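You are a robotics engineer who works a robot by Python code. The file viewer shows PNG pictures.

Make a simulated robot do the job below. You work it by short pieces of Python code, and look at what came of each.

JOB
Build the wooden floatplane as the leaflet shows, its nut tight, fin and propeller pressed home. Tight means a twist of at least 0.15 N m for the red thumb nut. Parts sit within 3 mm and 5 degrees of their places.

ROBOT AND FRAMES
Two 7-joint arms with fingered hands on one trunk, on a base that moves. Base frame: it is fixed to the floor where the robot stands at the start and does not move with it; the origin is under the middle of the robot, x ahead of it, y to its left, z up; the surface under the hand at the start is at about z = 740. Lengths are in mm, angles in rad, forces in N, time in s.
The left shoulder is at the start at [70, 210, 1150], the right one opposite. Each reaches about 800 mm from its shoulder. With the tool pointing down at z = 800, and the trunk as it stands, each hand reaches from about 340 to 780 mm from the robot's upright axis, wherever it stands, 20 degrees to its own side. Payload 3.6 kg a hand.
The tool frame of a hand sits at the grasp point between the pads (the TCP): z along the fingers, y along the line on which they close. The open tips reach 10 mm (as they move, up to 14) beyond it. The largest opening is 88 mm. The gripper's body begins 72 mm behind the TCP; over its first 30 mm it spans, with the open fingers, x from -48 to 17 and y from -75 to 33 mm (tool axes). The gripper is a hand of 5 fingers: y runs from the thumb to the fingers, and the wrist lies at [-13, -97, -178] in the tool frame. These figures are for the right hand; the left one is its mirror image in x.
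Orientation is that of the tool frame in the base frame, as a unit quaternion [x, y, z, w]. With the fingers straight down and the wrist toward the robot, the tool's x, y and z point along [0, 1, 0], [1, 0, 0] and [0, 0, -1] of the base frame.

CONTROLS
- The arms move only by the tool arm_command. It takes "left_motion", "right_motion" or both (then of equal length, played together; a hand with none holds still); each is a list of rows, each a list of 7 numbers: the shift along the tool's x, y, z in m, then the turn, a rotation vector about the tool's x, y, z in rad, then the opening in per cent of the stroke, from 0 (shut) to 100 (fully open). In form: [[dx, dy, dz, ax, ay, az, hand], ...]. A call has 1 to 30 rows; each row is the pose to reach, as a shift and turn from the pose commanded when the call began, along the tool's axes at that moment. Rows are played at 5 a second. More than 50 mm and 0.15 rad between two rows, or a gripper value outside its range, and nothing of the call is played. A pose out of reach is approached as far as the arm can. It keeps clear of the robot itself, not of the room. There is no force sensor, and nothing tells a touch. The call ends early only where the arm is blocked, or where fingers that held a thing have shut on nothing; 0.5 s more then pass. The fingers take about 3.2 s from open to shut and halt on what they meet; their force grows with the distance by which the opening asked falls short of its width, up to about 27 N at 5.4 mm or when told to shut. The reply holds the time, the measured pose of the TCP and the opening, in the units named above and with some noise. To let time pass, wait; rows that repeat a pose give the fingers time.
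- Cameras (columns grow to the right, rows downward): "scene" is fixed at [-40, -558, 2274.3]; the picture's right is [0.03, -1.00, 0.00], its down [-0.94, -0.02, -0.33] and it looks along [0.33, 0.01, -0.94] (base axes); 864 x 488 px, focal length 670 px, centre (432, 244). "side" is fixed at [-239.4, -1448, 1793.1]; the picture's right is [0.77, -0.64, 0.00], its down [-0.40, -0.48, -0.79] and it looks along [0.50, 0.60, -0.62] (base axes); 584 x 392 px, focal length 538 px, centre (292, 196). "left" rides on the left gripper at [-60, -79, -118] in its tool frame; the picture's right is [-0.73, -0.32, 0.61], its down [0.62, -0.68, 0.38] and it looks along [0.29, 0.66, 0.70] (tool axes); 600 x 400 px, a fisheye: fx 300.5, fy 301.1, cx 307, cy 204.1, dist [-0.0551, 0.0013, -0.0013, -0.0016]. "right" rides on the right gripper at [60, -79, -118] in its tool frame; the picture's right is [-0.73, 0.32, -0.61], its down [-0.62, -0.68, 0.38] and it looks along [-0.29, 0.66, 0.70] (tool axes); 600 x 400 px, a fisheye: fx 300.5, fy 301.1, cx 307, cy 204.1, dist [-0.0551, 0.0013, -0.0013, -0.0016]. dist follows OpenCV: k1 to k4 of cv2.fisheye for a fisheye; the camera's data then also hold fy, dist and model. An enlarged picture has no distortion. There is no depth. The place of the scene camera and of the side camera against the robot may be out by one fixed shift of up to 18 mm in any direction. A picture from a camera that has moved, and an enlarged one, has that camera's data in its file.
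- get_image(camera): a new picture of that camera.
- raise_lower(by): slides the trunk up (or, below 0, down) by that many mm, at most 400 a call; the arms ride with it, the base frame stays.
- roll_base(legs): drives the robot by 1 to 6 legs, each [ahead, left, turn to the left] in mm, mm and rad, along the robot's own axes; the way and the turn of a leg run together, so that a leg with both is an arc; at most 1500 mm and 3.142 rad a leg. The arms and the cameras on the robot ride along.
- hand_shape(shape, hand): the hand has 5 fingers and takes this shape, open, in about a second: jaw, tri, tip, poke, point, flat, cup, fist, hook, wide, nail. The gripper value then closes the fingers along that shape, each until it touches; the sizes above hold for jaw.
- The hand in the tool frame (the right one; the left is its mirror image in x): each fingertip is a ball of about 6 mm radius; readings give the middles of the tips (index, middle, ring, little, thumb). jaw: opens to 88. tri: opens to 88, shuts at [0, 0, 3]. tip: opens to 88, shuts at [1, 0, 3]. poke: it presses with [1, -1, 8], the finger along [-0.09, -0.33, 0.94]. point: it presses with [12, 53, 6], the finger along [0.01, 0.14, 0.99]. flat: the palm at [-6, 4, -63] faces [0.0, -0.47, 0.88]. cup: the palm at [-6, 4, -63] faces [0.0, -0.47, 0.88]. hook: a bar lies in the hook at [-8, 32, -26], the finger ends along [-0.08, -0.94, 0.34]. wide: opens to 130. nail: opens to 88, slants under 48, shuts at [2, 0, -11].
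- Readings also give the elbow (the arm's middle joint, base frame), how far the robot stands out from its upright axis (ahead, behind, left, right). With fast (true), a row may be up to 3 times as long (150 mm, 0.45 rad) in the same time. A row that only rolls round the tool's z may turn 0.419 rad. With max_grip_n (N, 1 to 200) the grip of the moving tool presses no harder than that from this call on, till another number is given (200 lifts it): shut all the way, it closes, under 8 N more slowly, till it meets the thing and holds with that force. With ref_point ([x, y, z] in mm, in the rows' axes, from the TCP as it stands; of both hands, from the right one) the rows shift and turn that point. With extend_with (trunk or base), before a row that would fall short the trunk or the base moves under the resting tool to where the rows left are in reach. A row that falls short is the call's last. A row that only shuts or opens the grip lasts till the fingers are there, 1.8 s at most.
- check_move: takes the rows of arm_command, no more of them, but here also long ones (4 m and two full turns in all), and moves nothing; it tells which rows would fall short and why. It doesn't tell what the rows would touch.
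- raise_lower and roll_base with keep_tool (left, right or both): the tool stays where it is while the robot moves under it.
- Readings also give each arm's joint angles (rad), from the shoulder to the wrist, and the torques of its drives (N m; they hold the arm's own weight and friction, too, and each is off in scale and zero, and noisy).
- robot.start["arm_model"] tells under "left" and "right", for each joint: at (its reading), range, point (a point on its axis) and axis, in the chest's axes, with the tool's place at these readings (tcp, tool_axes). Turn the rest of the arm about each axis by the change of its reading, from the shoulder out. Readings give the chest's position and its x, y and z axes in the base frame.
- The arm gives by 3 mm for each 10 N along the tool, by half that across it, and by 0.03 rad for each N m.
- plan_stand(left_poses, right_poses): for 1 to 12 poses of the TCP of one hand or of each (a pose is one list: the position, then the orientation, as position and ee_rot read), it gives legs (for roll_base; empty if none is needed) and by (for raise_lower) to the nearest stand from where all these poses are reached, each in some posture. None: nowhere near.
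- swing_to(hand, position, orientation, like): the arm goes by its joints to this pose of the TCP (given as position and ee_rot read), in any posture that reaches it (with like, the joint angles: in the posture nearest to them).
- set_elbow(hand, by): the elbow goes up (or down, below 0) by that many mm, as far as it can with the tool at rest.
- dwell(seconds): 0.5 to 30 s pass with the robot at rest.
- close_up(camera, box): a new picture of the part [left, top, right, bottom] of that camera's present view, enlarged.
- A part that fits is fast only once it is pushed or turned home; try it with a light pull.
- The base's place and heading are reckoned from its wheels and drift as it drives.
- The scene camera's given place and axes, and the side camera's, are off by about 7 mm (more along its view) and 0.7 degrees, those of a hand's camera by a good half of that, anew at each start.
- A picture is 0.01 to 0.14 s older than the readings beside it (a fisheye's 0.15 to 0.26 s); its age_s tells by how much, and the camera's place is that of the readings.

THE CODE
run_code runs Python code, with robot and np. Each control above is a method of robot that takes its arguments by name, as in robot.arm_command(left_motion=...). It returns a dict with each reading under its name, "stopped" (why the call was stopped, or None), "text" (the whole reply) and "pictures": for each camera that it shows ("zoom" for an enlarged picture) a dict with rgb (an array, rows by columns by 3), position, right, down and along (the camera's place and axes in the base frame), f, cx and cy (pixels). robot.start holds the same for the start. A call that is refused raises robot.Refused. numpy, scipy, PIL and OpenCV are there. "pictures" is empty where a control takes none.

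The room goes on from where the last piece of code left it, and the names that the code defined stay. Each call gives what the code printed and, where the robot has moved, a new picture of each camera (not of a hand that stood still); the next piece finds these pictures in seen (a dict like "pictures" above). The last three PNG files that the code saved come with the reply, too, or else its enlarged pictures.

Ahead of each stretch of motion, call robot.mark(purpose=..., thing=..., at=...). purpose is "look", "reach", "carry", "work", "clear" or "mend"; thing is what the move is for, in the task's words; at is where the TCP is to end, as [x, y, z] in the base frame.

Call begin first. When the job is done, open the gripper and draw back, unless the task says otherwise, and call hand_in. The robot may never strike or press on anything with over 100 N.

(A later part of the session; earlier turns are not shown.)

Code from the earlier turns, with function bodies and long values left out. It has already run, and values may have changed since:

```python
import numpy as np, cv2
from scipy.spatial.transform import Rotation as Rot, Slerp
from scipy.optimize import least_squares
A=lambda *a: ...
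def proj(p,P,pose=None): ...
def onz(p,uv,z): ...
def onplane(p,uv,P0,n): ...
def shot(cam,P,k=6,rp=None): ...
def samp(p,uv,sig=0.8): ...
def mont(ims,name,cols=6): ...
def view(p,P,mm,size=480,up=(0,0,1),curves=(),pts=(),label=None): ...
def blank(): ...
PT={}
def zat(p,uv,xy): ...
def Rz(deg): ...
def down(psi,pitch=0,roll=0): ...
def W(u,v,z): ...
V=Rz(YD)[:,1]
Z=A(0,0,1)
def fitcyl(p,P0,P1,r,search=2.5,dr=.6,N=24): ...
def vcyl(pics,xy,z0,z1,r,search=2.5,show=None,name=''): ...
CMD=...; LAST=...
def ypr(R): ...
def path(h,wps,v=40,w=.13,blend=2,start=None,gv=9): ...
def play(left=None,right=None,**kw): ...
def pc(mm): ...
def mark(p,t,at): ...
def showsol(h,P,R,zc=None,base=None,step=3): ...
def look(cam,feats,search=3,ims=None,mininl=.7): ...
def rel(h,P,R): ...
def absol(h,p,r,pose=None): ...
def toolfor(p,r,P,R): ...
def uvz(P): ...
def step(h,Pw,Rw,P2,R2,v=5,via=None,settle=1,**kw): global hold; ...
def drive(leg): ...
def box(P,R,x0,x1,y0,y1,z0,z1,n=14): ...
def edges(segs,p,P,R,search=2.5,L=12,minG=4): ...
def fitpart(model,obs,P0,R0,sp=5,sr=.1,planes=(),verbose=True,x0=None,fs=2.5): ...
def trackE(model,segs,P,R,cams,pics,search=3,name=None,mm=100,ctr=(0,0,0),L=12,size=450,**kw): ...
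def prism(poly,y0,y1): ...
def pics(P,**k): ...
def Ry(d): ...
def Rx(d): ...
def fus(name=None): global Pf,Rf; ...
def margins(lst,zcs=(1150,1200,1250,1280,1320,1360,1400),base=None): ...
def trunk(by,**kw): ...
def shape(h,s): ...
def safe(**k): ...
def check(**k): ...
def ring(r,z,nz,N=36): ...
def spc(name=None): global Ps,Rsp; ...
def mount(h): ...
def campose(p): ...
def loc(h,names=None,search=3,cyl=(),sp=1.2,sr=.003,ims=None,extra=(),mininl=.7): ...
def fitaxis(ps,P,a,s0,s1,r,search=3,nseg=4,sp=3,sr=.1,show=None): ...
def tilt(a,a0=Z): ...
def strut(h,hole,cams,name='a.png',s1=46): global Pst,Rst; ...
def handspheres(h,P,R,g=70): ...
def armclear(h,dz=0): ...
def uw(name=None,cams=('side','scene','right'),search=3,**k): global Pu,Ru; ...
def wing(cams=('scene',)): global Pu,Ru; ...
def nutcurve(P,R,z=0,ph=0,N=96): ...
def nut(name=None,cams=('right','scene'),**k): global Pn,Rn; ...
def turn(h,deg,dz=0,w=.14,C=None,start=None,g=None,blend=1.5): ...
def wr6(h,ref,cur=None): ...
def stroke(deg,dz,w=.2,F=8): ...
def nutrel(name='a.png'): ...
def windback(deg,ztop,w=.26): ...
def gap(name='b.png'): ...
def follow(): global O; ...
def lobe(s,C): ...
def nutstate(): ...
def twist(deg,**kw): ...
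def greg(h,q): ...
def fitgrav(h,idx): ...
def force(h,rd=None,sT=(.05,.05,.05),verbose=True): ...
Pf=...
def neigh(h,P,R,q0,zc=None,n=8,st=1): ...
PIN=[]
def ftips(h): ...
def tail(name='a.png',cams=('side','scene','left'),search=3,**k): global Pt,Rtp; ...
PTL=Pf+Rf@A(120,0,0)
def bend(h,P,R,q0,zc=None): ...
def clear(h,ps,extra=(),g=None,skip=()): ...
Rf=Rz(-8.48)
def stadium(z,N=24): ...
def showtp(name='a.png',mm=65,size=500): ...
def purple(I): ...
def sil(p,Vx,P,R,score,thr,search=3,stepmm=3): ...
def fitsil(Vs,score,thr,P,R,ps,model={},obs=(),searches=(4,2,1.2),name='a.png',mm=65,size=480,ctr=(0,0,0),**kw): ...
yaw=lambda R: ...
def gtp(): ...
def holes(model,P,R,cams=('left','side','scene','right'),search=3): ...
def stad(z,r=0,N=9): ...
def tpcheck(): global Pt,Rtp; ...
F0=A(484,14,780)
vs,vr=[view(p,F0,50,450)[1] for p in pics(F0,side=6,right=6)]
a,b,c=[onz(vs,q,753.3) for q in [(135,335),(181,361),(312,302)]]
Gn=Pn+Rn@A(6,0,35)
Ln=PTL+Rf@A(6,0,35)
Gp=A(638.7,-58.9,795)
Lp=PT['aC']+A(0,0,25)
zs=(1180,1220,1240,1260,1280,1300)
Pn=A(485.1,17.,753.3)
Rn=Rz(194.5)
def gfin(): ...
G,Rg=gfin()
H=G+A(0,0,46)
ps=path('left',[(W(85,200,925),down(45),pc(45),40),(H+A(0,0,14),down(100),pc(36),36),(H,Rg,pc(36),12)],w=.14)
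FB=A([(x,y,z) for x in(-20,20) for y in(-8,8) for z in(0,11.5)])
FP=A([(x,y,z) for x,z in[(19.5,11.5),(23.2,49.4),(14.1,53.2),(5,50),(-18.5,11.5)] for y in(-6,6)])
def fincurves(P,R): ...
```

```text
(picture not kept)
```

```python
def red(I): return (I[...,0]-np.maximum(I[...,1],I[...,2]))/(I.sum(-1)/3+15)
def mkfin(L=20,Wd=7.5,Hh=12):
    global SFN,FB
    SFN=prism([(-L,0),(L,0),(L,Hh),(-L,Hh)],-Wd,Wd);FB=A([(x,y,z) for x in(-L,L) for y in(-Wd,Wd) for z in(0,Hh)])
C=Pn+A(0,0,8);PS=pics(C,side=6,scene=6);pl=shot('left',C,4)
for dims in[(20,8,11.5),(20,7.5,12),(19.5,7.5,11.5),(19,7.5,12),(19,7,12),(19.5,7.5,11),(19,7.5,11)]:
    mkfin(*dims);print(dims,end=' ');trackE({},SFN,Pn,Rn,(),PS,search=1.5,L=6,sp=A(3,3,.2),sr=A(.001,.001,.1))
mont([view(p,C,28,520,curves=[box(Pn,Rn,-19.5,19.5,-7.5,7.5,0,11.5,5)],label=p['cam'])[0] for p in PS+[pl]],'a.png');blank()
print(ftips('left')[[0,1,4]])
```

```text
(20, 8, 11.5) part P [484.87  16.8  753.98] yaw,pitch,roll [-164.58    0.      0.04] holes None edges 28/45 sd [0.09 0.1  0.12] [0.06 0.06 0.21]
(20, 7.5, 12) part P [484.86  16.37 753.74] yaw,pitch,roll [-164.91    0.      0.03] holes None edges 34/53 sd [0.07 0.1  0.11] [0.06 0.06 0.21]
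(19.5, 7.5, 11.5) part P [484.65  16.44 753.71] yaw,pitch,roll [-165.38    0.02    0.05] holes None edges 21/47 sd [0.11 0.12 0.14] [0.07 0.06 0.34]
(19, 7.5, 12) part P [484.07  16.28 753.69] yaw,pitch,roll [-164.83    0.01    0.04] holes None edges 34/53 sd [0.09 0.1  0.1 ] [0.06 0.06 0.23]
(19, 7, 12) part P [484.15  15.72 753.74] yaw,pitch,roll [-164.89    0.01    0.04] holes None edges 35/51 sd [0.08 0.09 0.1 ] [0.06 0.06 0.21]
(19.5, 7.5, 11) part P [484.62  16.26 753.92] yaw,pitch,roll [-165.5     0.01    0.04] holes None edges 21/47 sd [0.1  0.12 0.15] [0.06 0.06 0.34]
(19, 7.5, 11) part P [484.14  16.19 753.91] yaw,pitch,roll [-165.47    0.      0.04] holes None edges 20/47 sd [0.12 0.14 0.15] [0.06 0.06 0.34]
[[480.95  41.85 826.3 ]
 [467.53  38.59 826.7 ]
 [486.56  -7.41 826.2 ]]
at 302 s; pictures: a.png, z.png
```

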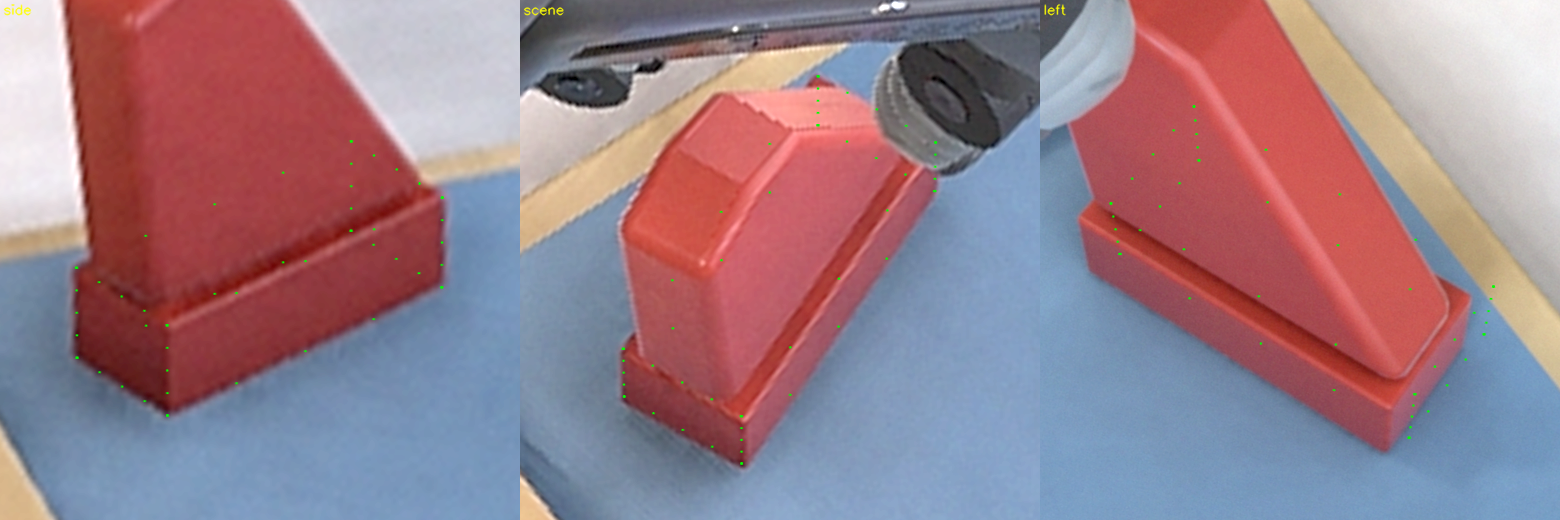

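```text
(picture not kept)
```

```python
vv=[view(p,C,28,520)[1] for p in PS+[pl]]
obsF=[(0,(1,-1,1),(75,264)),(0,(1,1,1),(169,322)),(0,(-1,1,1),(445,195)),(0,(1,-1,0),(75,355)),(0,(1,1,0),(169,415)),(0,(-1,1,0),(444,285)),
(1,(1,-1,1),(100,346)),(1,(1,1,1),(224,419)),(1,(1,-1,0),(101,398)),(1,(1,1,0),(224,468)),(1,(-1,1,0),(419,190)),(1,(-1,-1,1),(297,72)),
(2,(1,1,1),(39,218)),(2,(-1,1,1),(351,407)),(2,(-1,-1,1),(432,296)),(2,(1,1,0),(50,270)),(2,(-1,1,0),(347,452))]
def f(x):
    return np.concatenate([proj(vv[i],x[:3]+Rz(x[3])@(A(s)*x[4:7])-(x[7:10] if i==2 else 0))-uv for i,s,uv in obsF]+[x[7:10]/2])
s=least_squares(f,[*Pn,194.5,20,7.5,12,0,0,0]);print(s.x,np.abs(s.fun).max())
Pn=s.x[:3].copy();Rn=Rz(s.x[3]);mkfin(*s.x[4:7]);CMD['left'][0]=CMD['left'][0]+s.x[7:10]
G,Rg=gfin();mark('reach','fin',G)
ps=path('left',[(G+A(0,0,36),Rg,None,6),(G,Rg,pc(24),9)]);safe(left=ps+[ps[-1]])
tips=ftips('left')[[0,1,4]];print((tips-Pn)@Rn)
mont([view(p,Pn+A(0,0,25),45,480,curves=fincurves(Pn,Rn),pts=tips,label=p['cam'])[0] for p in pics(Pn+A(0,0,25),left=2.5,side=6,scene=6)],'a.png');blank()
```

```text
[485.01  16.83 753.7  194.95  19.7    7.81  11.78   0.4    3.     0.02] 2.714063624623236
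check 9 every row is in reach
left P [478.53  13.3  783.85] ypr [104.65  -0.01  -0.11] err [-1.65 -2.24  0.15] [ 0.01 -0.11 -0.29] w 24.5 q [ 1.11  0.98 -2.    0.98  1.16 -1.1   2.33] zc 1264.1 t 303.9
[[ -1.7 -16.9  26.3]
 [ 12.  -17.8  27.6]
 [  4.6  14.9  27.4]]
at 304 s; pictures: scene, left, side, a.png, z.png
```

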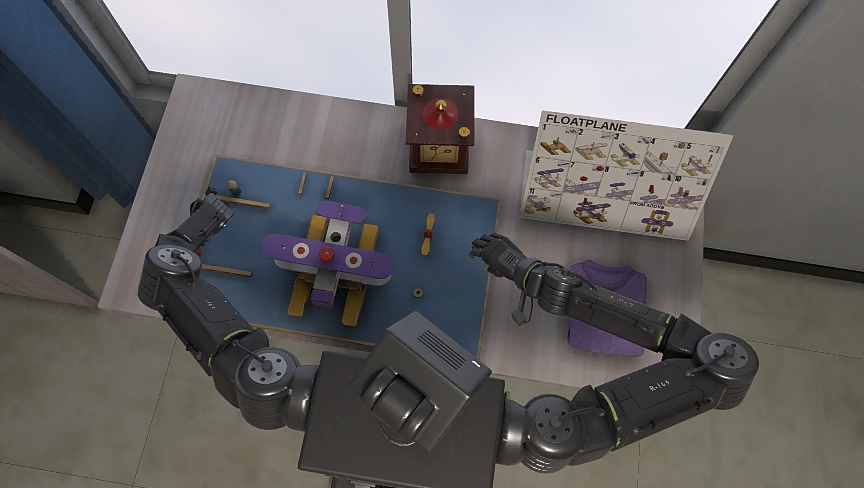

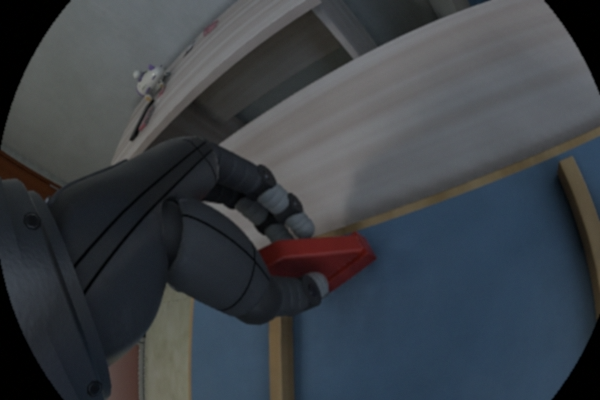

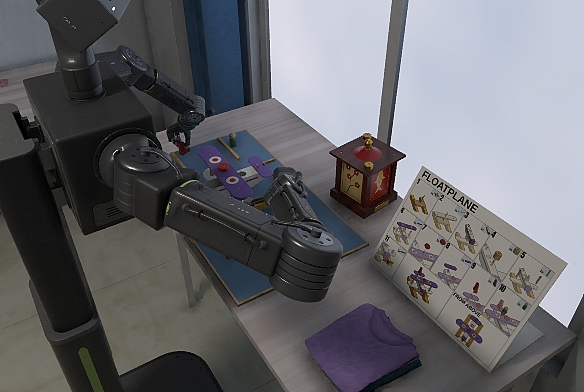

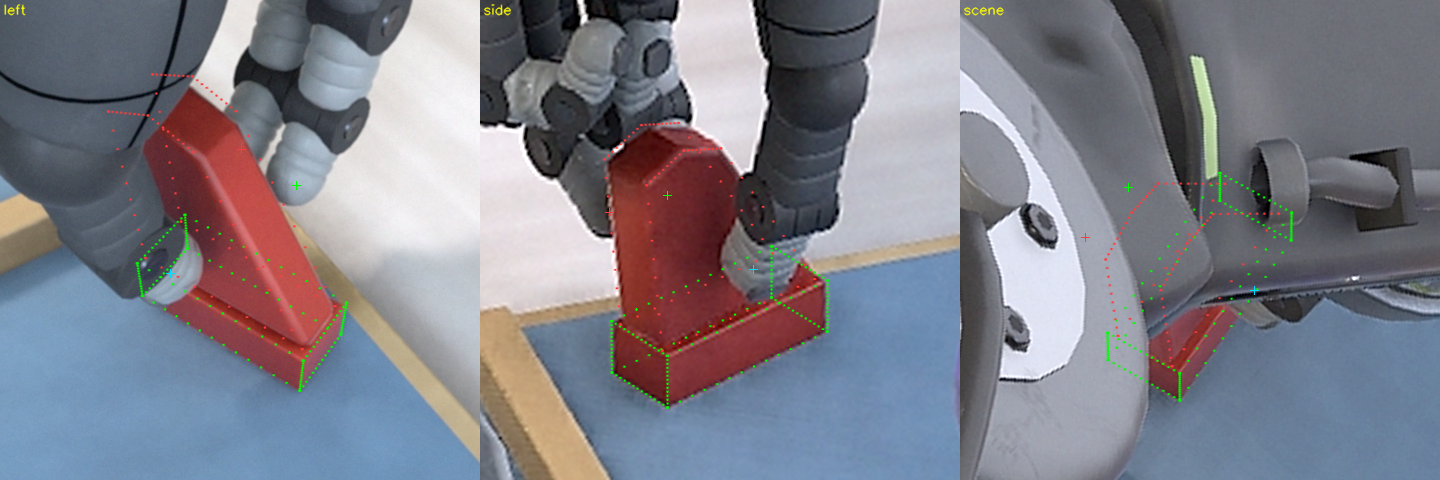

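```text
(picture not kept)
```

```python
T,R=CMD['left'][:2];T2=T+Rn@A(.5,.8,0)
play(left=[(T2,R,pc(17)),(T2,R,0),(T2,R,0)],max_grip_n=15)
tips=ftips('left')[[0,1,4]];print((tips-Pn)@Rn);force('left')
mont([view(p,Pn+A(0,0,25),45,480,curves=fincurves(Pn,Rn),pts=tips,label=p['cam'])[0] for p in pics(Pn+A(0,0,25),left=2.5,side=6,right=6)],'a.png');blank()
```

```text
left P [481.13  13.29 784.45] ypr [104.65  -0.03  -0.23] err [ 1.23 -1.34  0.75] [ 0.03 -0.23 -0.29] w 11.8 q [ 1.11  0.98 -2.    0.99  1.16 -1.1   2.33] zc 1264.1 t 305.7
[[ -1.1 -10.   27.9]
 [ 12.9 -11.1  27.1]
 [  5.    9.8  29.4]]
on left hand: F(u,v,z) [ 0.07  0.43 -0.64] T [ 0.01 -0.01  0.03] sd [0.4  0.52 0.97 0.04]
at 306 s; pictures: scene, left, side, a.png, z.png
```

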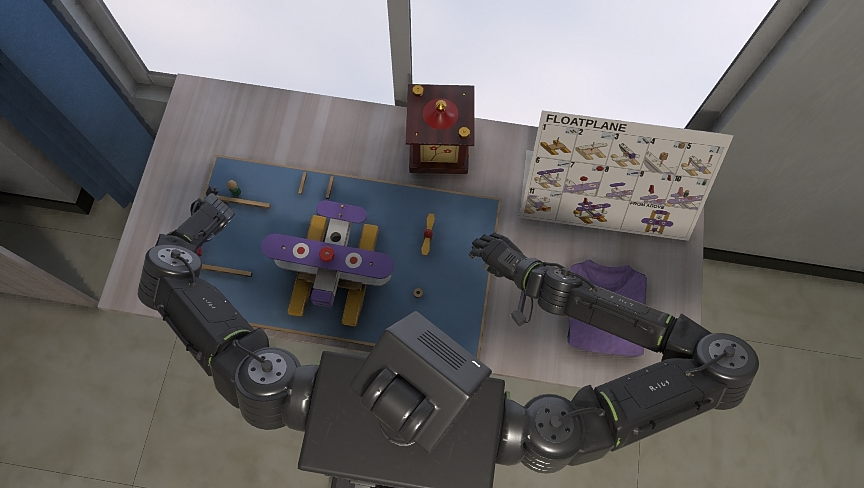

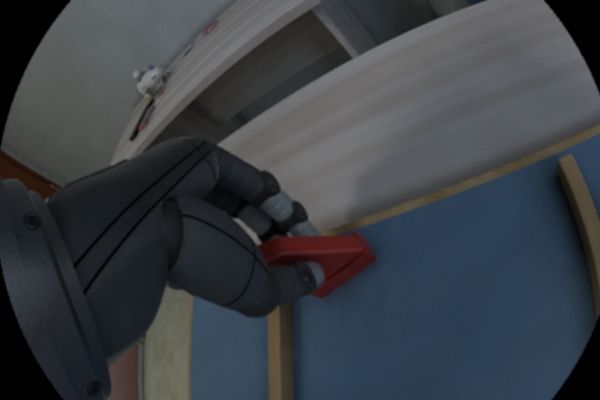

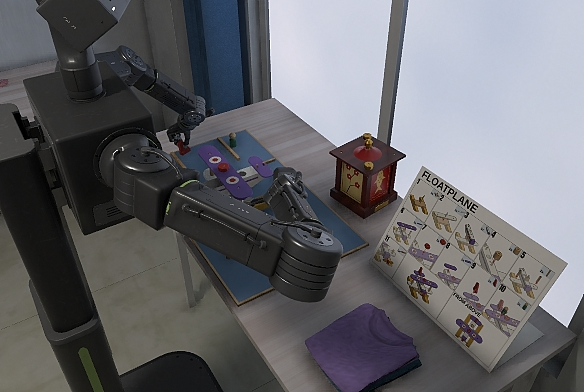

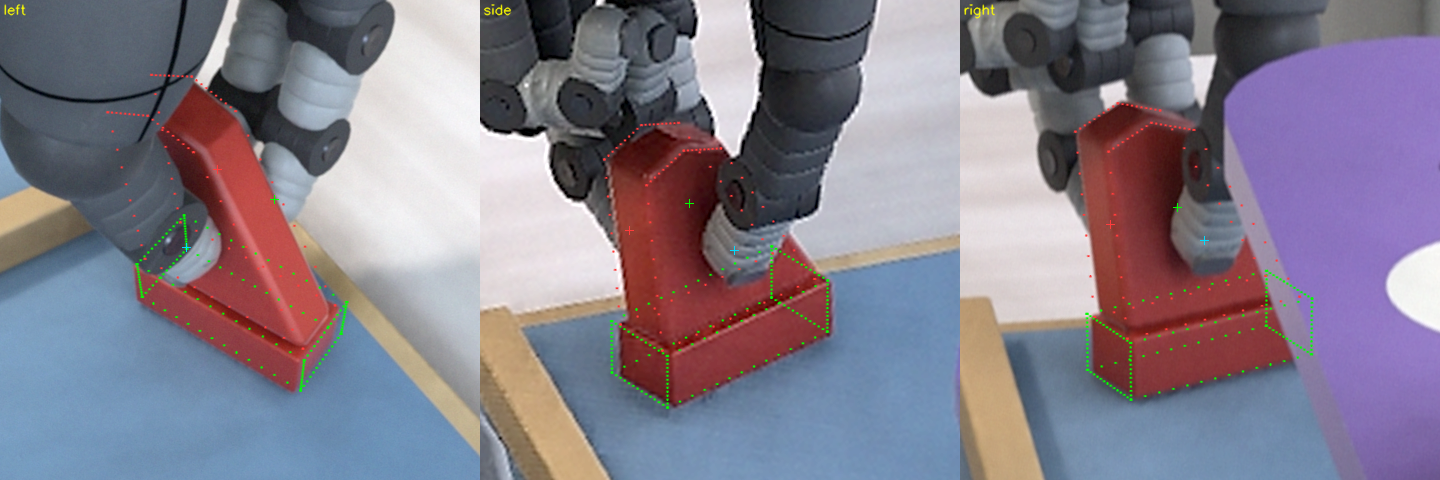

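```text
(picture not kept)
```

```python
ims=[]
for i in range(2):
    xy=vcyl(pics(A(*PIN[i][:2],861),side=6,scene=6,right=6),PIN[i],858.5,864.5,3,1.2,show=ims,name='pin%d'%i);print(Rf.T@(A(*xy,850.5)-Pf))
    o=[look(c,{'t':(A(*xy,866.5),1.8,Z)},1,mininl=.5) for c in('scene','side')]
mont(ims,'b.png')
def fin(name='a.png',search=2.5,**k):
    global Pn,Rn
    Pn,Rn=trackE({},SFN,Pn,Rn,(),pics(Pn+Rn@A(0,0,8),**(k or dict(left=3,side=6,scene=6,right=6))),search=search,L=5,name=name,mm=32,ctr=(0,0,6),size=400);print('fus',Rf.T@(Pn-PTL),'in hand',rel('left',Pn,Rn)[0])
Rn=Rz(198);Pn=Pn+A(.3,-.5,0);fin('a.png',left=3,side=6,right=6);hold=rel('left',Pn,Rn);blank()
```

```text
pin0 [ 541.72 -338.48] res [ 0.02  0.   -0.02] r [2.85 3.25 2.9 ]
[109.13   0.32  -0.02]
scene 
side 
pin1 [ 563.6  -341.84] res [-0.1  -0.01  0.1 ] r [3.05 3.17 2.85]
[131.26   0.22  -0.02]
scene 
side 
part P [485.19  14.69 753.91] yaw,pitch,roll [-164.62   -1.11    4.59] holes None edges 71/89 sd [0.07 0.07 0.06] [0.29 0.2  0.22]
fus [-118.87  341.3  -102.69] in hand [-5.13 -1.31 29.8 ]
at 306 s; pictures: b.png, a.png, z.png
```

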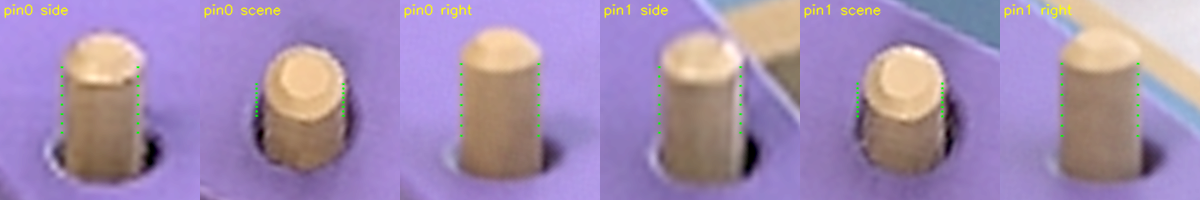

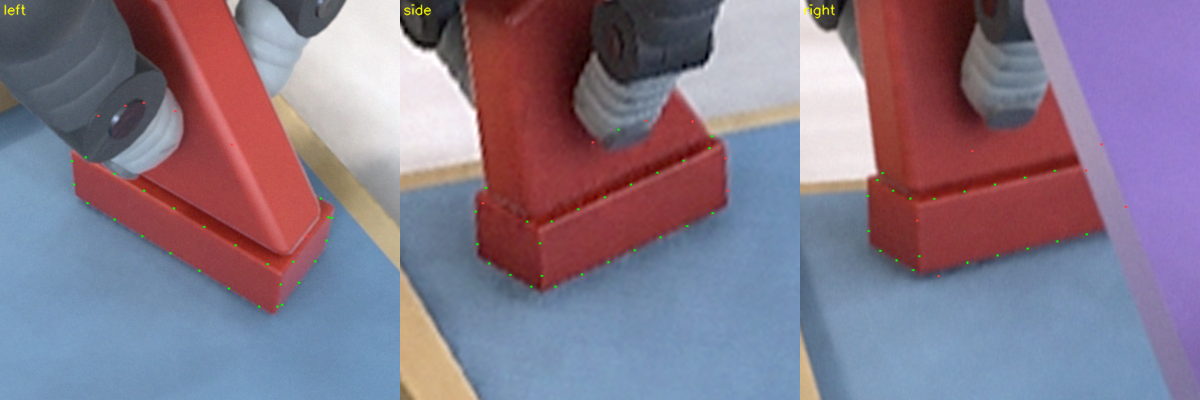

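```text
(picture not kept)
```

```python
PFN=Pf+Rf@A(120.1,0.05,6.1);RFN=Rz(-8.6)
T0,R0=CMD['left'][:2];T,R=toolfor(*hold,PFN+A(0,0,17),RFN);print(T,ypr(R))
ps=path('left',[(T0+A(0,0,14),None,None,8),(T0+A(0,0,55)-V*10,down(95),None,20),(W(70,225,925),down(15),None,30),(W(115,80,925),down(-65),None,30),(T+A(0,0,10),R,None,20),(T,R,None,5)],w=.14)
clear('left',ps,extra=[((x,0,22),9) for x in(-17,-5,8)],g=12)
mark('carry','fin',T-A(0,0,17));safe(left=ps+[ps[-1]])
loc('left',search=4,sp=2);Pn,Rn=absol('left',*hold);fin(search=3.5);blank()
```

```text
[ 558.32 -340.19  903.33] [-99.03   4.6   -1.08]
clear {'fus': (21.3, 32, 10), 'pins': (5.3, 32, 10), 'mat': (1.5, 0, 8)}
check 34 left hand would fall short: row 24, 25, 26, 27, 28, 29, 30 (row 24: joint 3, 6 at its end (1 is at the shoulder); short by 9.0 mm and 2.897 rad; another posture of the arm reaches the last pose; with extend_with the robot looks for a place from which the rows are in reach)
Traceback (most recent call last):
  File "code145", line 5, in <module>
    mark('carry','fin',T-A(0,0,17));safe(left=ps+[ps[-1]])
                                    ~~~~^^^^^^^^^^^^^^^^^^
  File "code55", line 11, in safe
    if 'fall short' in r['text']: raise RuntimeError('would fall short')
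                                  ^^^^^^^^^^^^^^^^^^^^^^^^^^^^^^^^^^^^^^
RuntimeError: would fall short
at 306 s; pictures: scene, side
```

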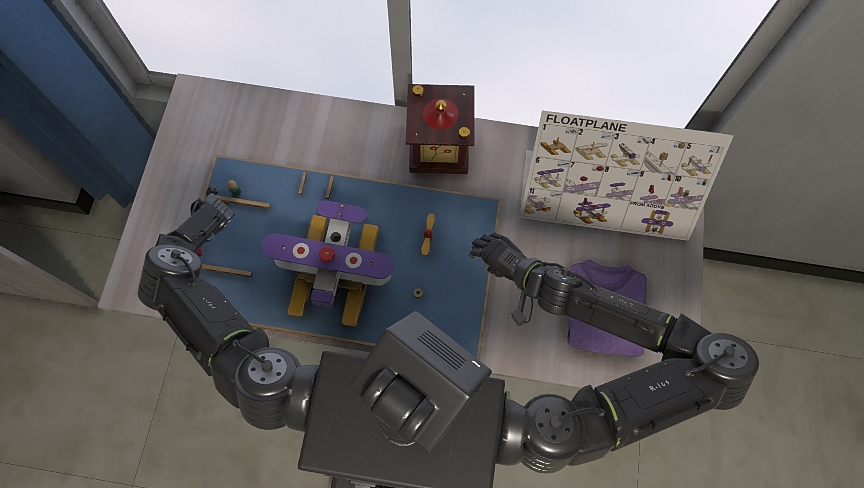

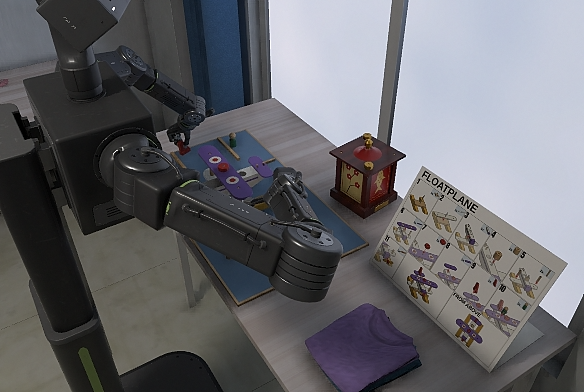

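```python
def rows(h,ps):
    P,R,_=CMD[h];out=[];last=np.zeros(3)
    for p,r,g in ps:
        w=Rot.from_matrix(R.T@r).as_rotvec();n=np.linalg.norm(w)
        if n>1:
            w2=w*(1-2*np.pi/n)
            if np.linalg.norm(w2-last)<np.linalg.norm(w-last): w=w2
        last=w;out.append([*map(float,R.T@(p-P)/1000),*map(float,w),float(min(max(g,0),100))])
    return out
ps=path('left',[(T0+A(0,0,12),None,None,9),(T0+A(0,0,55)-V*10,down(88),None,22),(W(70,225,925),down(15),None,30),(W(115,80,925),down(-65),None,30),(T+A(0,0,8),down(-92,4),None,20),(T,R,None,8)],w=.144)
clear('left',ps,extra=[((x,0,22),9) for x in(-17,-5,8)],g=12)
mark('carry','fin',T-A(0,0,17));safe(left=ps+[ps[-1]])
loc('left',search=4,sp=2);Pn,Rn=absol('left',*hold);fin(search=3.5);blank()
```

```text
clear {'fus': (21.3, 29, 10), 'pins': (5.3, 29, 10), 'mat': (1.8, 0, 10)}
check 31 every row is in reach
left P [ 559.   -343.83  903.05] ypr [-98.96   4.47  -1.27] err [ 0.68 -3.64 -0.28] [0.16 0.16 0.06] w 11.6 q [ 1.25  0.79 -1.69  1.07  2.33 -1.1  -1.64] zc 1264.6 t 312.7
left loc [-0.49 -1.57  1.11] [0.02 0.03 0.02] res 0.03 aC uR udR
part P [ 553.34 -343.68  872.72] yaw,pitch,roll [-8.59 -0.72 -2.42] holes None edges 81/126 sd [0.05 0.07 0.04] [0.31 0.18 0.15]
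fus [ 1.38 -3.11 16.12] in hand [-3.52  0.05 31.89]
at 313 s; pictures: scene, left, side, a.png, z.png
```

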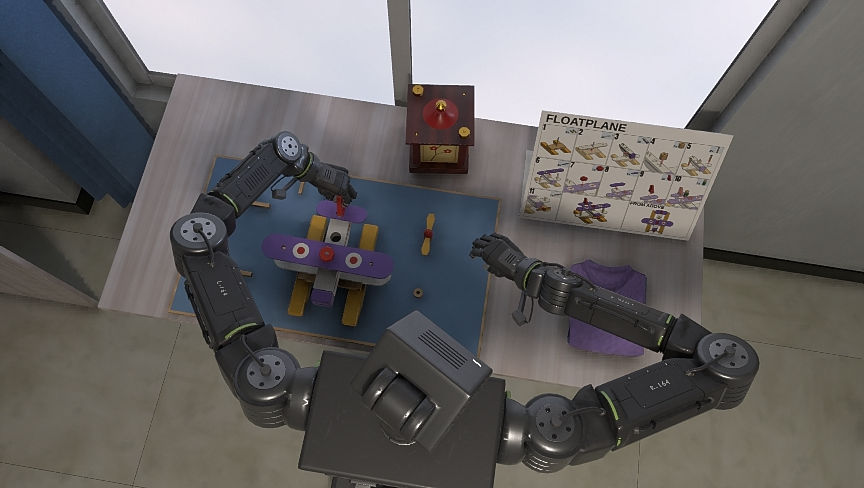

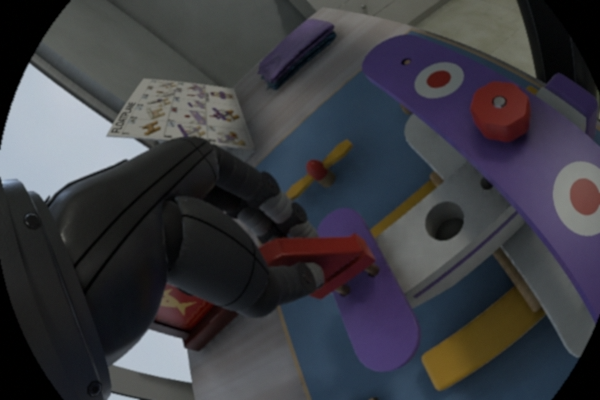

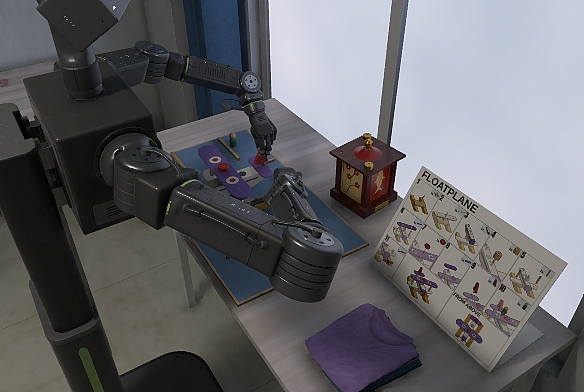

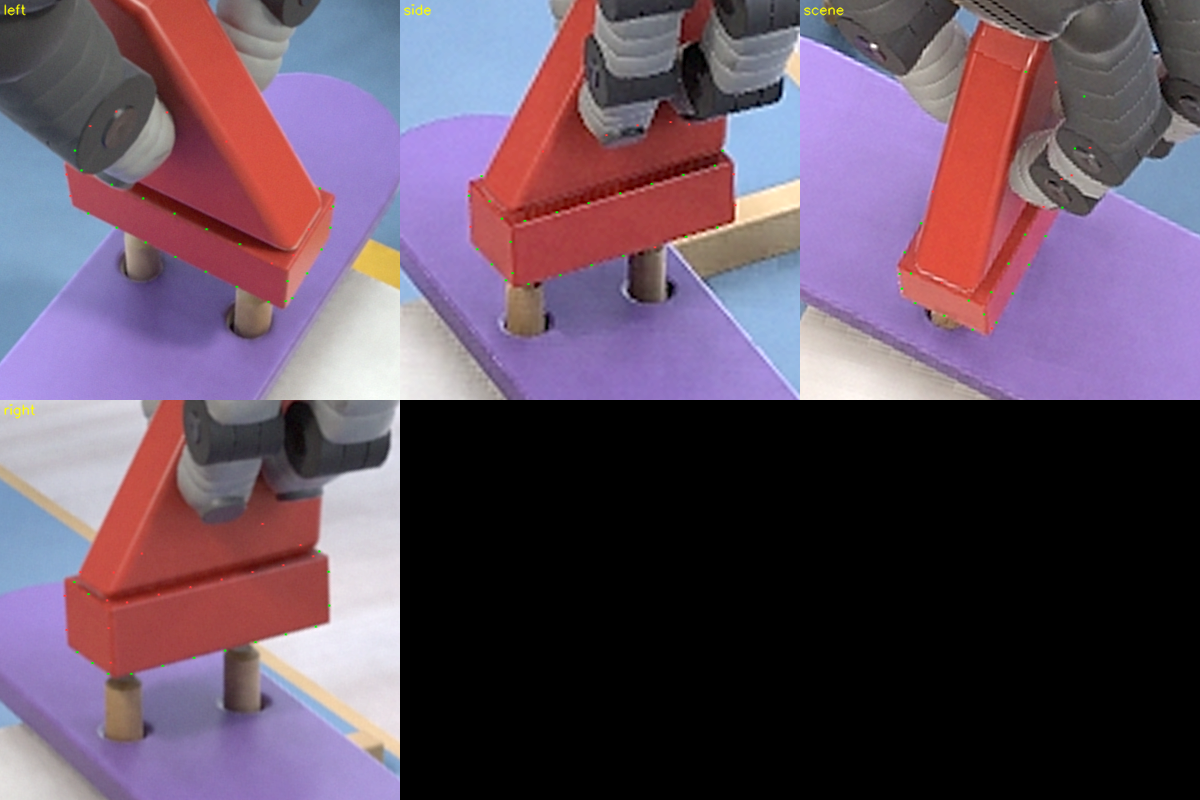

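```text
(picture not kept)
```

```python
PINS=[Pf+Rf@A(109.1,.1,0),Pf+Rf@A(131.15,.05,0)]
def finfit(ps,z0=857.5,z1=862,name='a.png',free=True):
    global Pn,Rn,DIM
    def segs(d):
        L,Wd,Hh=d[:3];S=prism([(-L,0),(L,0),(L,Hh),(-L,Hh)],-Wd,Wd)
        return S
    pinL=[]
    for i,p in enumerate(ps):
        for Q in PINS:
            if p['cam']=='scene' or z1-z0<1.5: continue
            q,n,rr,g=fitcyl(p,[*Q[:2],z0],[*Q[:2],z1],3,1.2,dr=.35)
            if abs(rr-2.93)<.2 and min(g)>3: pinL.append((i,A(*Q[:2],q[2]),q,n))
    print('pins',[(ps[i]['cam'],round(float((q-Q)@n),2)) for i,Q,q,n in pinL])
    x=np.zeros(9+3*len(ps));P0,R0,D0=Pn,Rn,DIM.copy();sg=A([[.08]*3 if p['cam'] in('scene','side') else [.7]*3 for p in ps]).ravel()
    for se in(1.6,.8):
        P=P0+x[:3];R=Rot.from_rotvec(x[3:6]).as_matrix()@R0;d=D0+x[6:9];E=[]
        for i,p in enumerate(ps):
            c=R.T@(campose(p)[0]-P)
            for m,q,n in edges(segs(d),p,P-x[9+3*i:12+3*i],R,se,3):
                s=m/d
                if s[2]>.99 and ((abs(s[1])>.99 and s[1]*c[1]<0) or (abs(s[0])>.99 and s[0]*c[0]<0)): continue
                if max(red(samp(p,proj(p,q+A([[-.8],[.8]])*n))))<.3 or (samp(p,proj(p,q+A([[-.8],[.8]])*n)).std(-1)<4).any() and s[2]>.5: continue
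                E.append((i,s,q,n))
        I,S,Q,N=[np.array([e[k] for e in E]) for k in range(4)]
        def f(x):
            R=Rot.from_rotvec(x[3:6]).as_matrix()@R0;o=x[9:].reshape(-1,3)
            return np.concatenate([((P0+x[:3]+(S*(D0+x[6:9]))@R.T-Q-o[I])*N).sum(1)/.12,[(a-q-o[i])@n/.04 for i,a,q,n in pinL],x[6:9]/(.3 if free else .01),x[9:]/sg])
        s=least_squares(f,x,loss='soft_l1',f_scale=1.2,x_scale='jac');x=s.x
    Pn=P0+x[:3];Rn=Rot.from_rotvec(x[3:6]).as_matrix()@R0;DIM=D0+x[6:9];e=abs(s.fun[:len(E)])*.12
    print('fin',RFN.T@(Pn-PFN),Rot.from_matrix(RFN.T@Rn).as_euler('ZYX',degrees=True),'dims',DIM,'inl %d/%d'%((e<.2).sum(),len(e)),'off',x[9:].round(1))
    if name: mont([view(p,Pn+A(0,0,3),26,520,curves=[Q[(I==i)&(e<.2)],np.vstack([Q[(I==i)&(e>=.2)],Pn])],label=p['cam'])[0] for i,p in enumerate(ps)],name,2)
DIM=A(19.7,7.8,11.8)
finfit(pics(Pn+A(0,0,2),left=4,side=6,scene=6,right=6));blank()
```

```text
pins [('left', 0.0), ('side', 0.42), ('side', 0.17), ('right', -0.4)]
fin [ 1.45 -3.08 15.69] [-0.19 -0.72 -2.31] dims [19.88  7.69 11.99] inl 139/167 off [ 0.1 -0.4 -0.7 -0.2  0.1  0.  -0.   0.2  0.   0.4 -0.3 -0.4]
at 313 s; pictures: a.png, z.png
```

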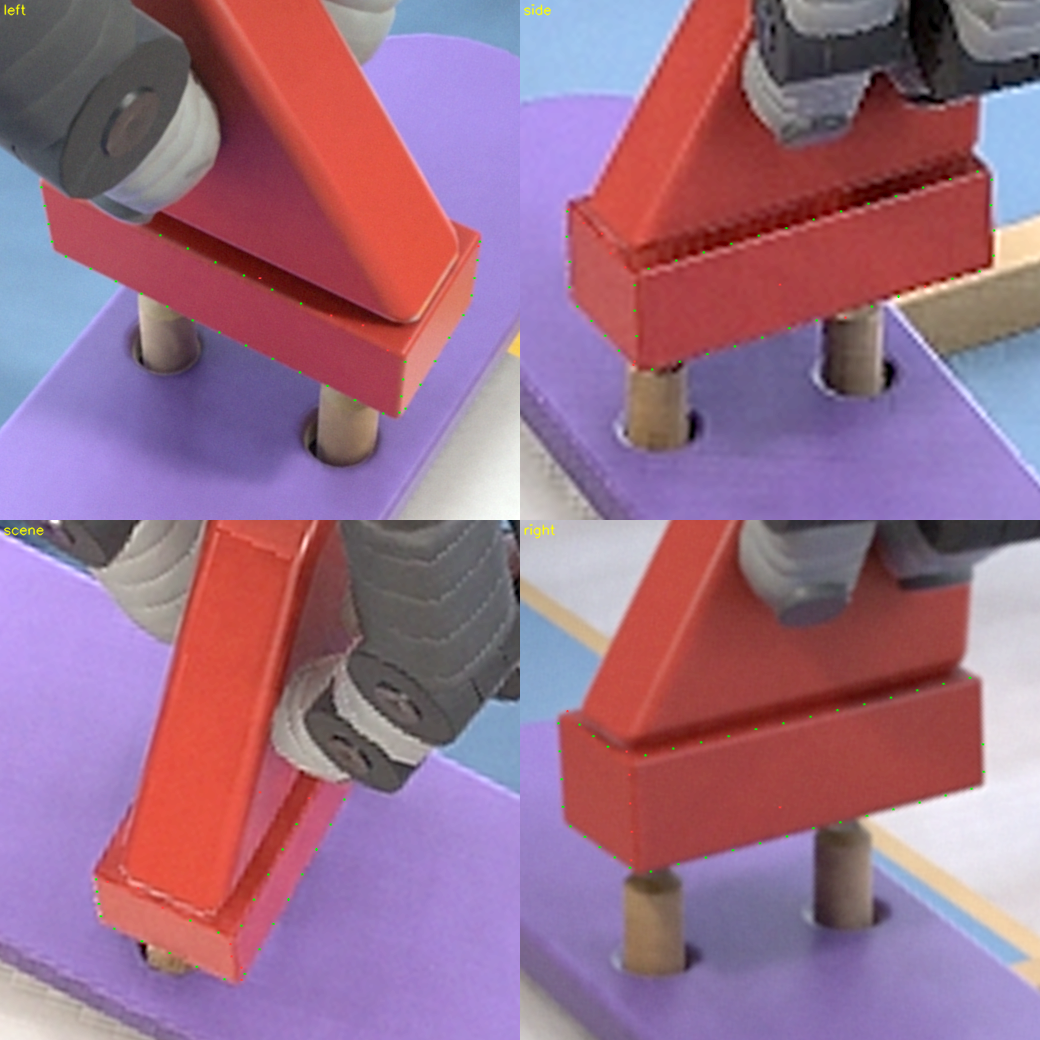

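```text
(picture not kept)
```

```python
Pn,Rn=step('left',Pn,Rn,PFN+A(0,0,11.6),RFN,v=2.5)
loc('left',search=3,sp=1);Pn,Rn=absol('left',*hold);force('left')
finfit(pics(Pn+A(0,0,2),left=4,side=6,scene=6,right=6),z0=857,z1=860);blank()
```

```text
left P [ 557.71 -341.03  898.95] ypr [-98.96   2.21  -1.78] err [ 0.66 -1.2  -1.42] [ 0.07 -0.07 -0.2 ] w 11.6 q [ 1.26  0.78 -1.71  1.07  2.3  -1.1  -1.61] zc 1264.7 t 313.8
left loc [ 0.64 -0.25  0.67] [-0.08 -0.03 -0.19] res 0.04 aC uR udR
on left hand: F(u,v,z) [0.01 0.35 0.1 ] T [ 0.   -0.01 -0.01] sd [0.39 0.43 0.64 0.04]
pins [('side', 0.1), ('right', -0.22), ('right', -0.25)]
fin [ 0.49 -0.08 12.22] [-0.1  -0.2  -0.18] dims [19.85  7.76 12.08] inl 142/167 off [-0.  -0.2 -0.9 -0.1  0.1  0.  -0.   0.  -0.   0.2 -0.1 -0.6]
at 314 s; pictures: scene, left, side, a.png, z.png
```

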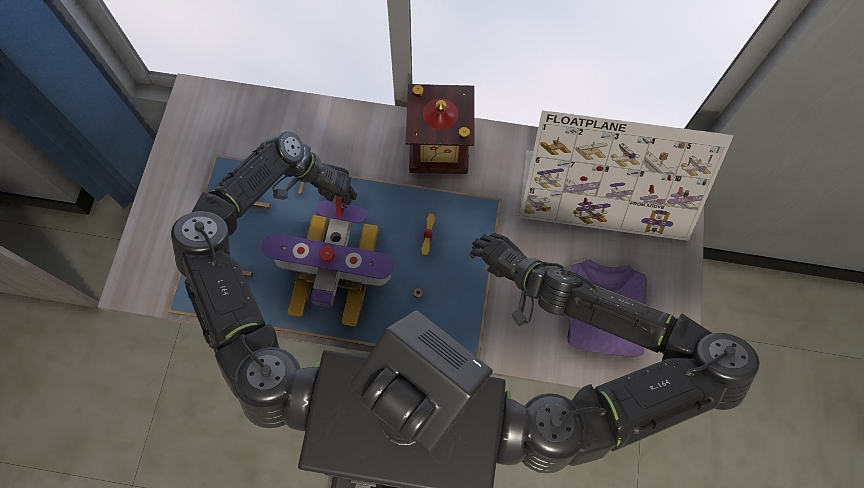

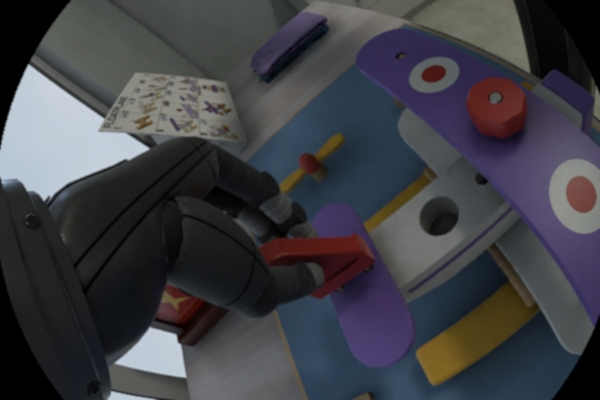

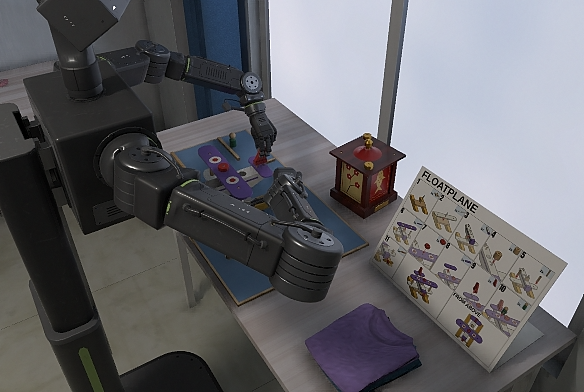

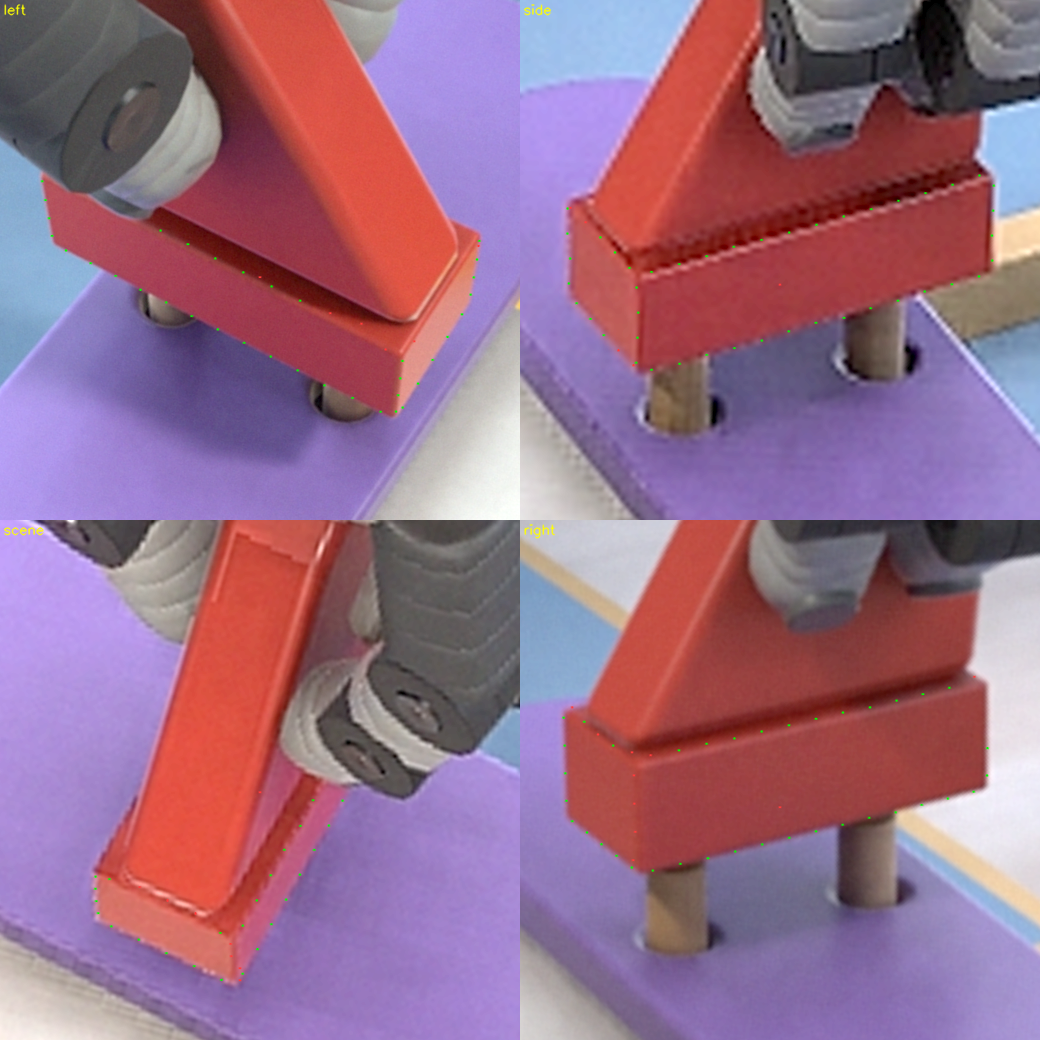

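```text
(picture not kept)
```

```python
mark('work','fin',CMD['left'][0]-A(0,0,14))
Pn,Rn=step('left',Pn,Rn,PFN+A(0,-.1,5.5),RFN,v=1.5,via=(0,0,5))
force('left');T0=CMD['left'][0].copy()
finfit(pics(Pn+A(0,0,2),left=4,side=6,scene=6,right=6),z0=857,z1=857,free=False);blank();print(hold[0],rel('left',Pn,Rn)[0])
```

```text
left P [ 558.21 -342.33  892.65] ypr [-98.74   1.65  -2.06] err [ 0.89 -2.19 -1.66] [ 0.53 -0.02  0.1 ] w 11.6 q [ 1.25  0.77 -1.71  1.06  2.29 -1.09 -1.61] zc 1264.7 t 315.5
on left hand: F(u,v,z) [-0.19  0.24  0.68] T [0.01 0.   0.01] sd [0.39 0.43 0.65 0.04]
pins []
fin [ 0.1  -0.38  5.21] [-0.01 -0.02  0.24] dims [19.85  7.76 12.09] inl 142/166 off [-0.1 -0.4 -1.  -0.   0.   0.   0.  -0.   0.   0.3 -0.3 -0.4]
[-3.54 -0.17 32.35] [-3.44  0.1  32.64]
at 316 s; pictures: scene, left, side, a.png, z.png
```

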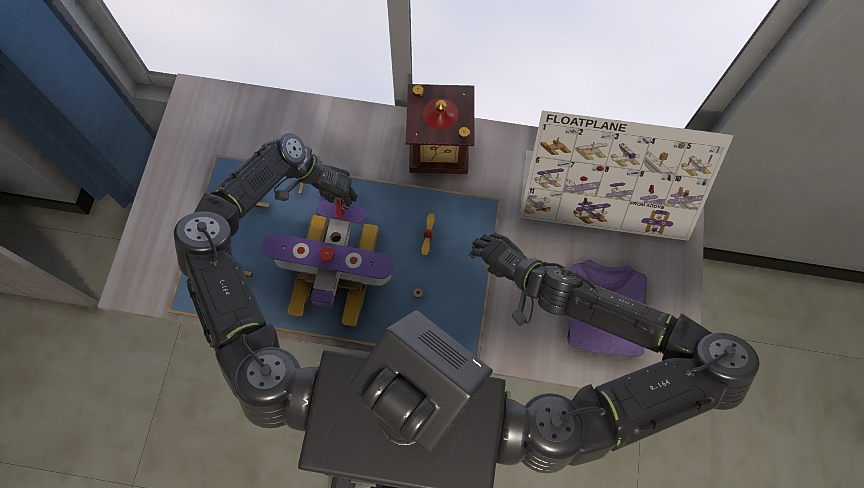

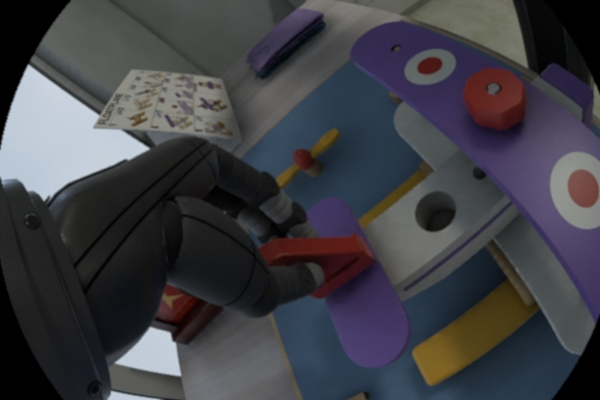

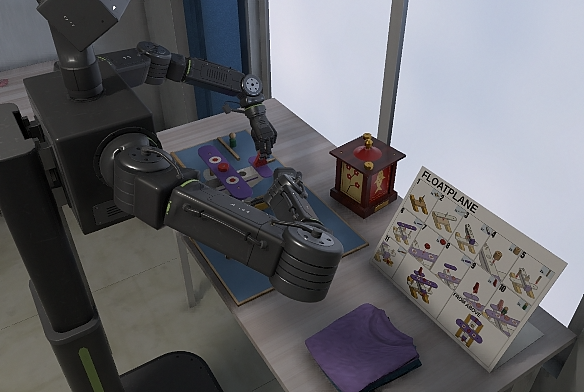

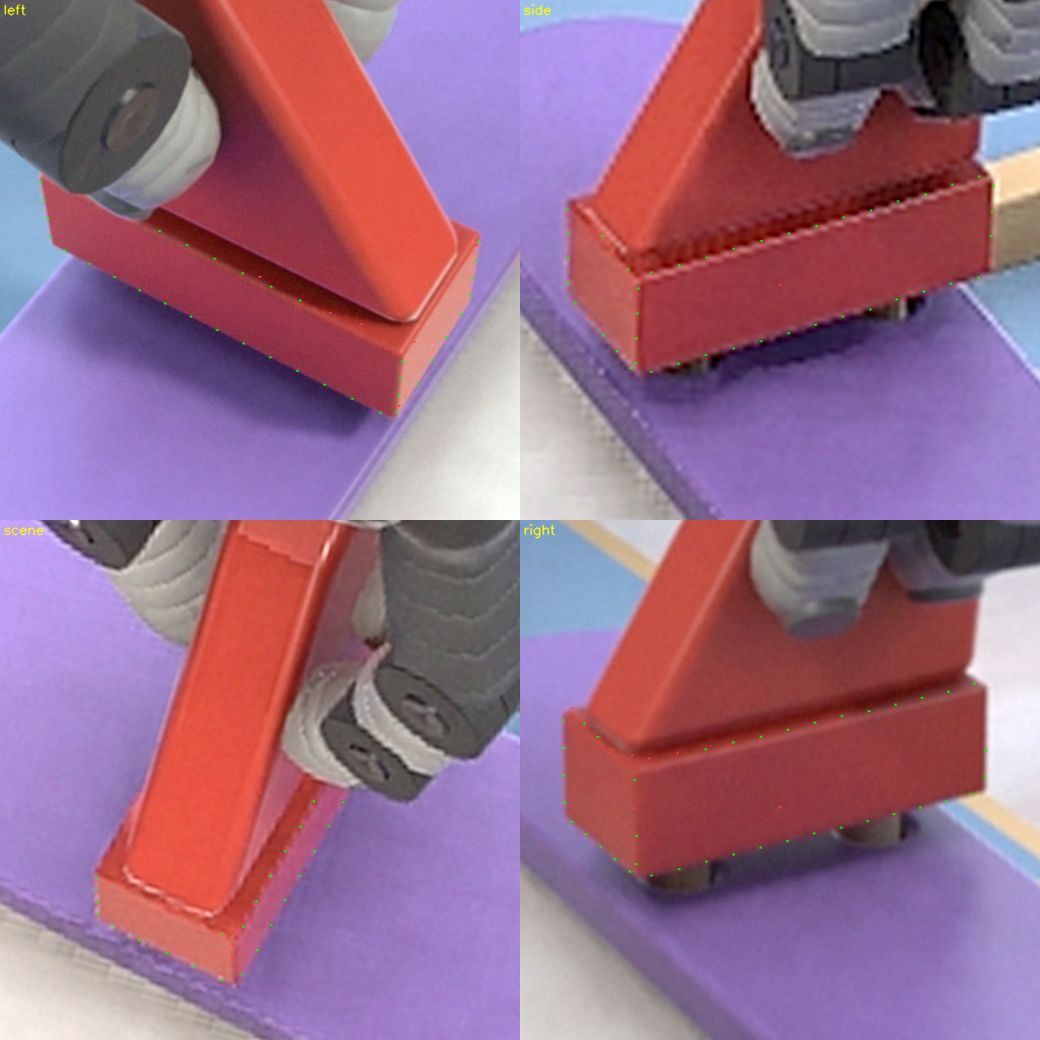

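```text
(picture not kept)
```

```python
Pn,Rn=step('left',Pn,Rn,PFN+A(0,-.2,-5.5),RFN,v=2,max_grip_n=25)
force('left');Pn=PFN+A(0,0,1)
fin(name=None,search=3,side=6,scene=6,right=6)
loc('left',search=3,sp=3)
finfit(pics(Pn+A(0,0,2),left=4,side=6,scene=6,right=6),z0=857,z1=857,free=False);blank();print(hold[0],rel('left',Pn,Rn)[0],LAST['left_fingertips']);wing()
```

```text
left P [ 556.61 -340.92  887.95] ypr [-98.84   2.46  -2.11] err [-0.69 -1.11  4.36] [-0.03  0.09 -0.01] w 8.9 q [ 1.23  0.75 -1.69  1.02  2.3  -1.1  -1.64] zc 1265.4 t 317.8
on left hand: F(u,v,z) [-0.68  0.21 13.  ] T [ 0.02 -0.01 -0.01] sd [0.39 0.43 0.64 0.04]
part P [ 552.34 -340.31  857.2 ] yaw,pitch,roll [-8.59  0.58 -0.82] holes None edges 60/92 sd [0.06 0.08 0.07] [0.35 0.25 0.26]
fus [-0.1   0.08  0.6 ] in hand [-3.89  0.13 26.57]
left sees no marks
pins []
fin [-0.03 -0.01  0.36] [-0.57  0.1   0.3 ] dims [19.85  7.76 12.09] inl 116/153 off [-0.7 -1.2 -0.4 -0.   0.   0.   0.   0.   0.  -0.   0.  -0.5]
[-3.44  0.1  32.64] [-3.71  0.16 26.78] [[-7.6, 9.4, 3.3], [9.5, 9.4, 1.7], [21.4, -3.7, -54.5], [31.3, -4.0, -59.2], [2.0, -9.1, 1.3]]
scene L[0.06 0.04 0.  ] Rt[0.01 0.02 0.  ] dL[0.07 0.03 0.  ] dR[0.06 0.06 0.  ]
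part P [ 433.56 -321.41  887.  ] yaw,pitch,roll [-9.13  0.    0.  ] holes 0.02 edges 0/0 sd [0.04 0.04 0.02] [0.01 0.01 0.03]
[  0.44   0.83 887.  ]
at 318 s; pictures: scene, left, side, a.png, z.png
```

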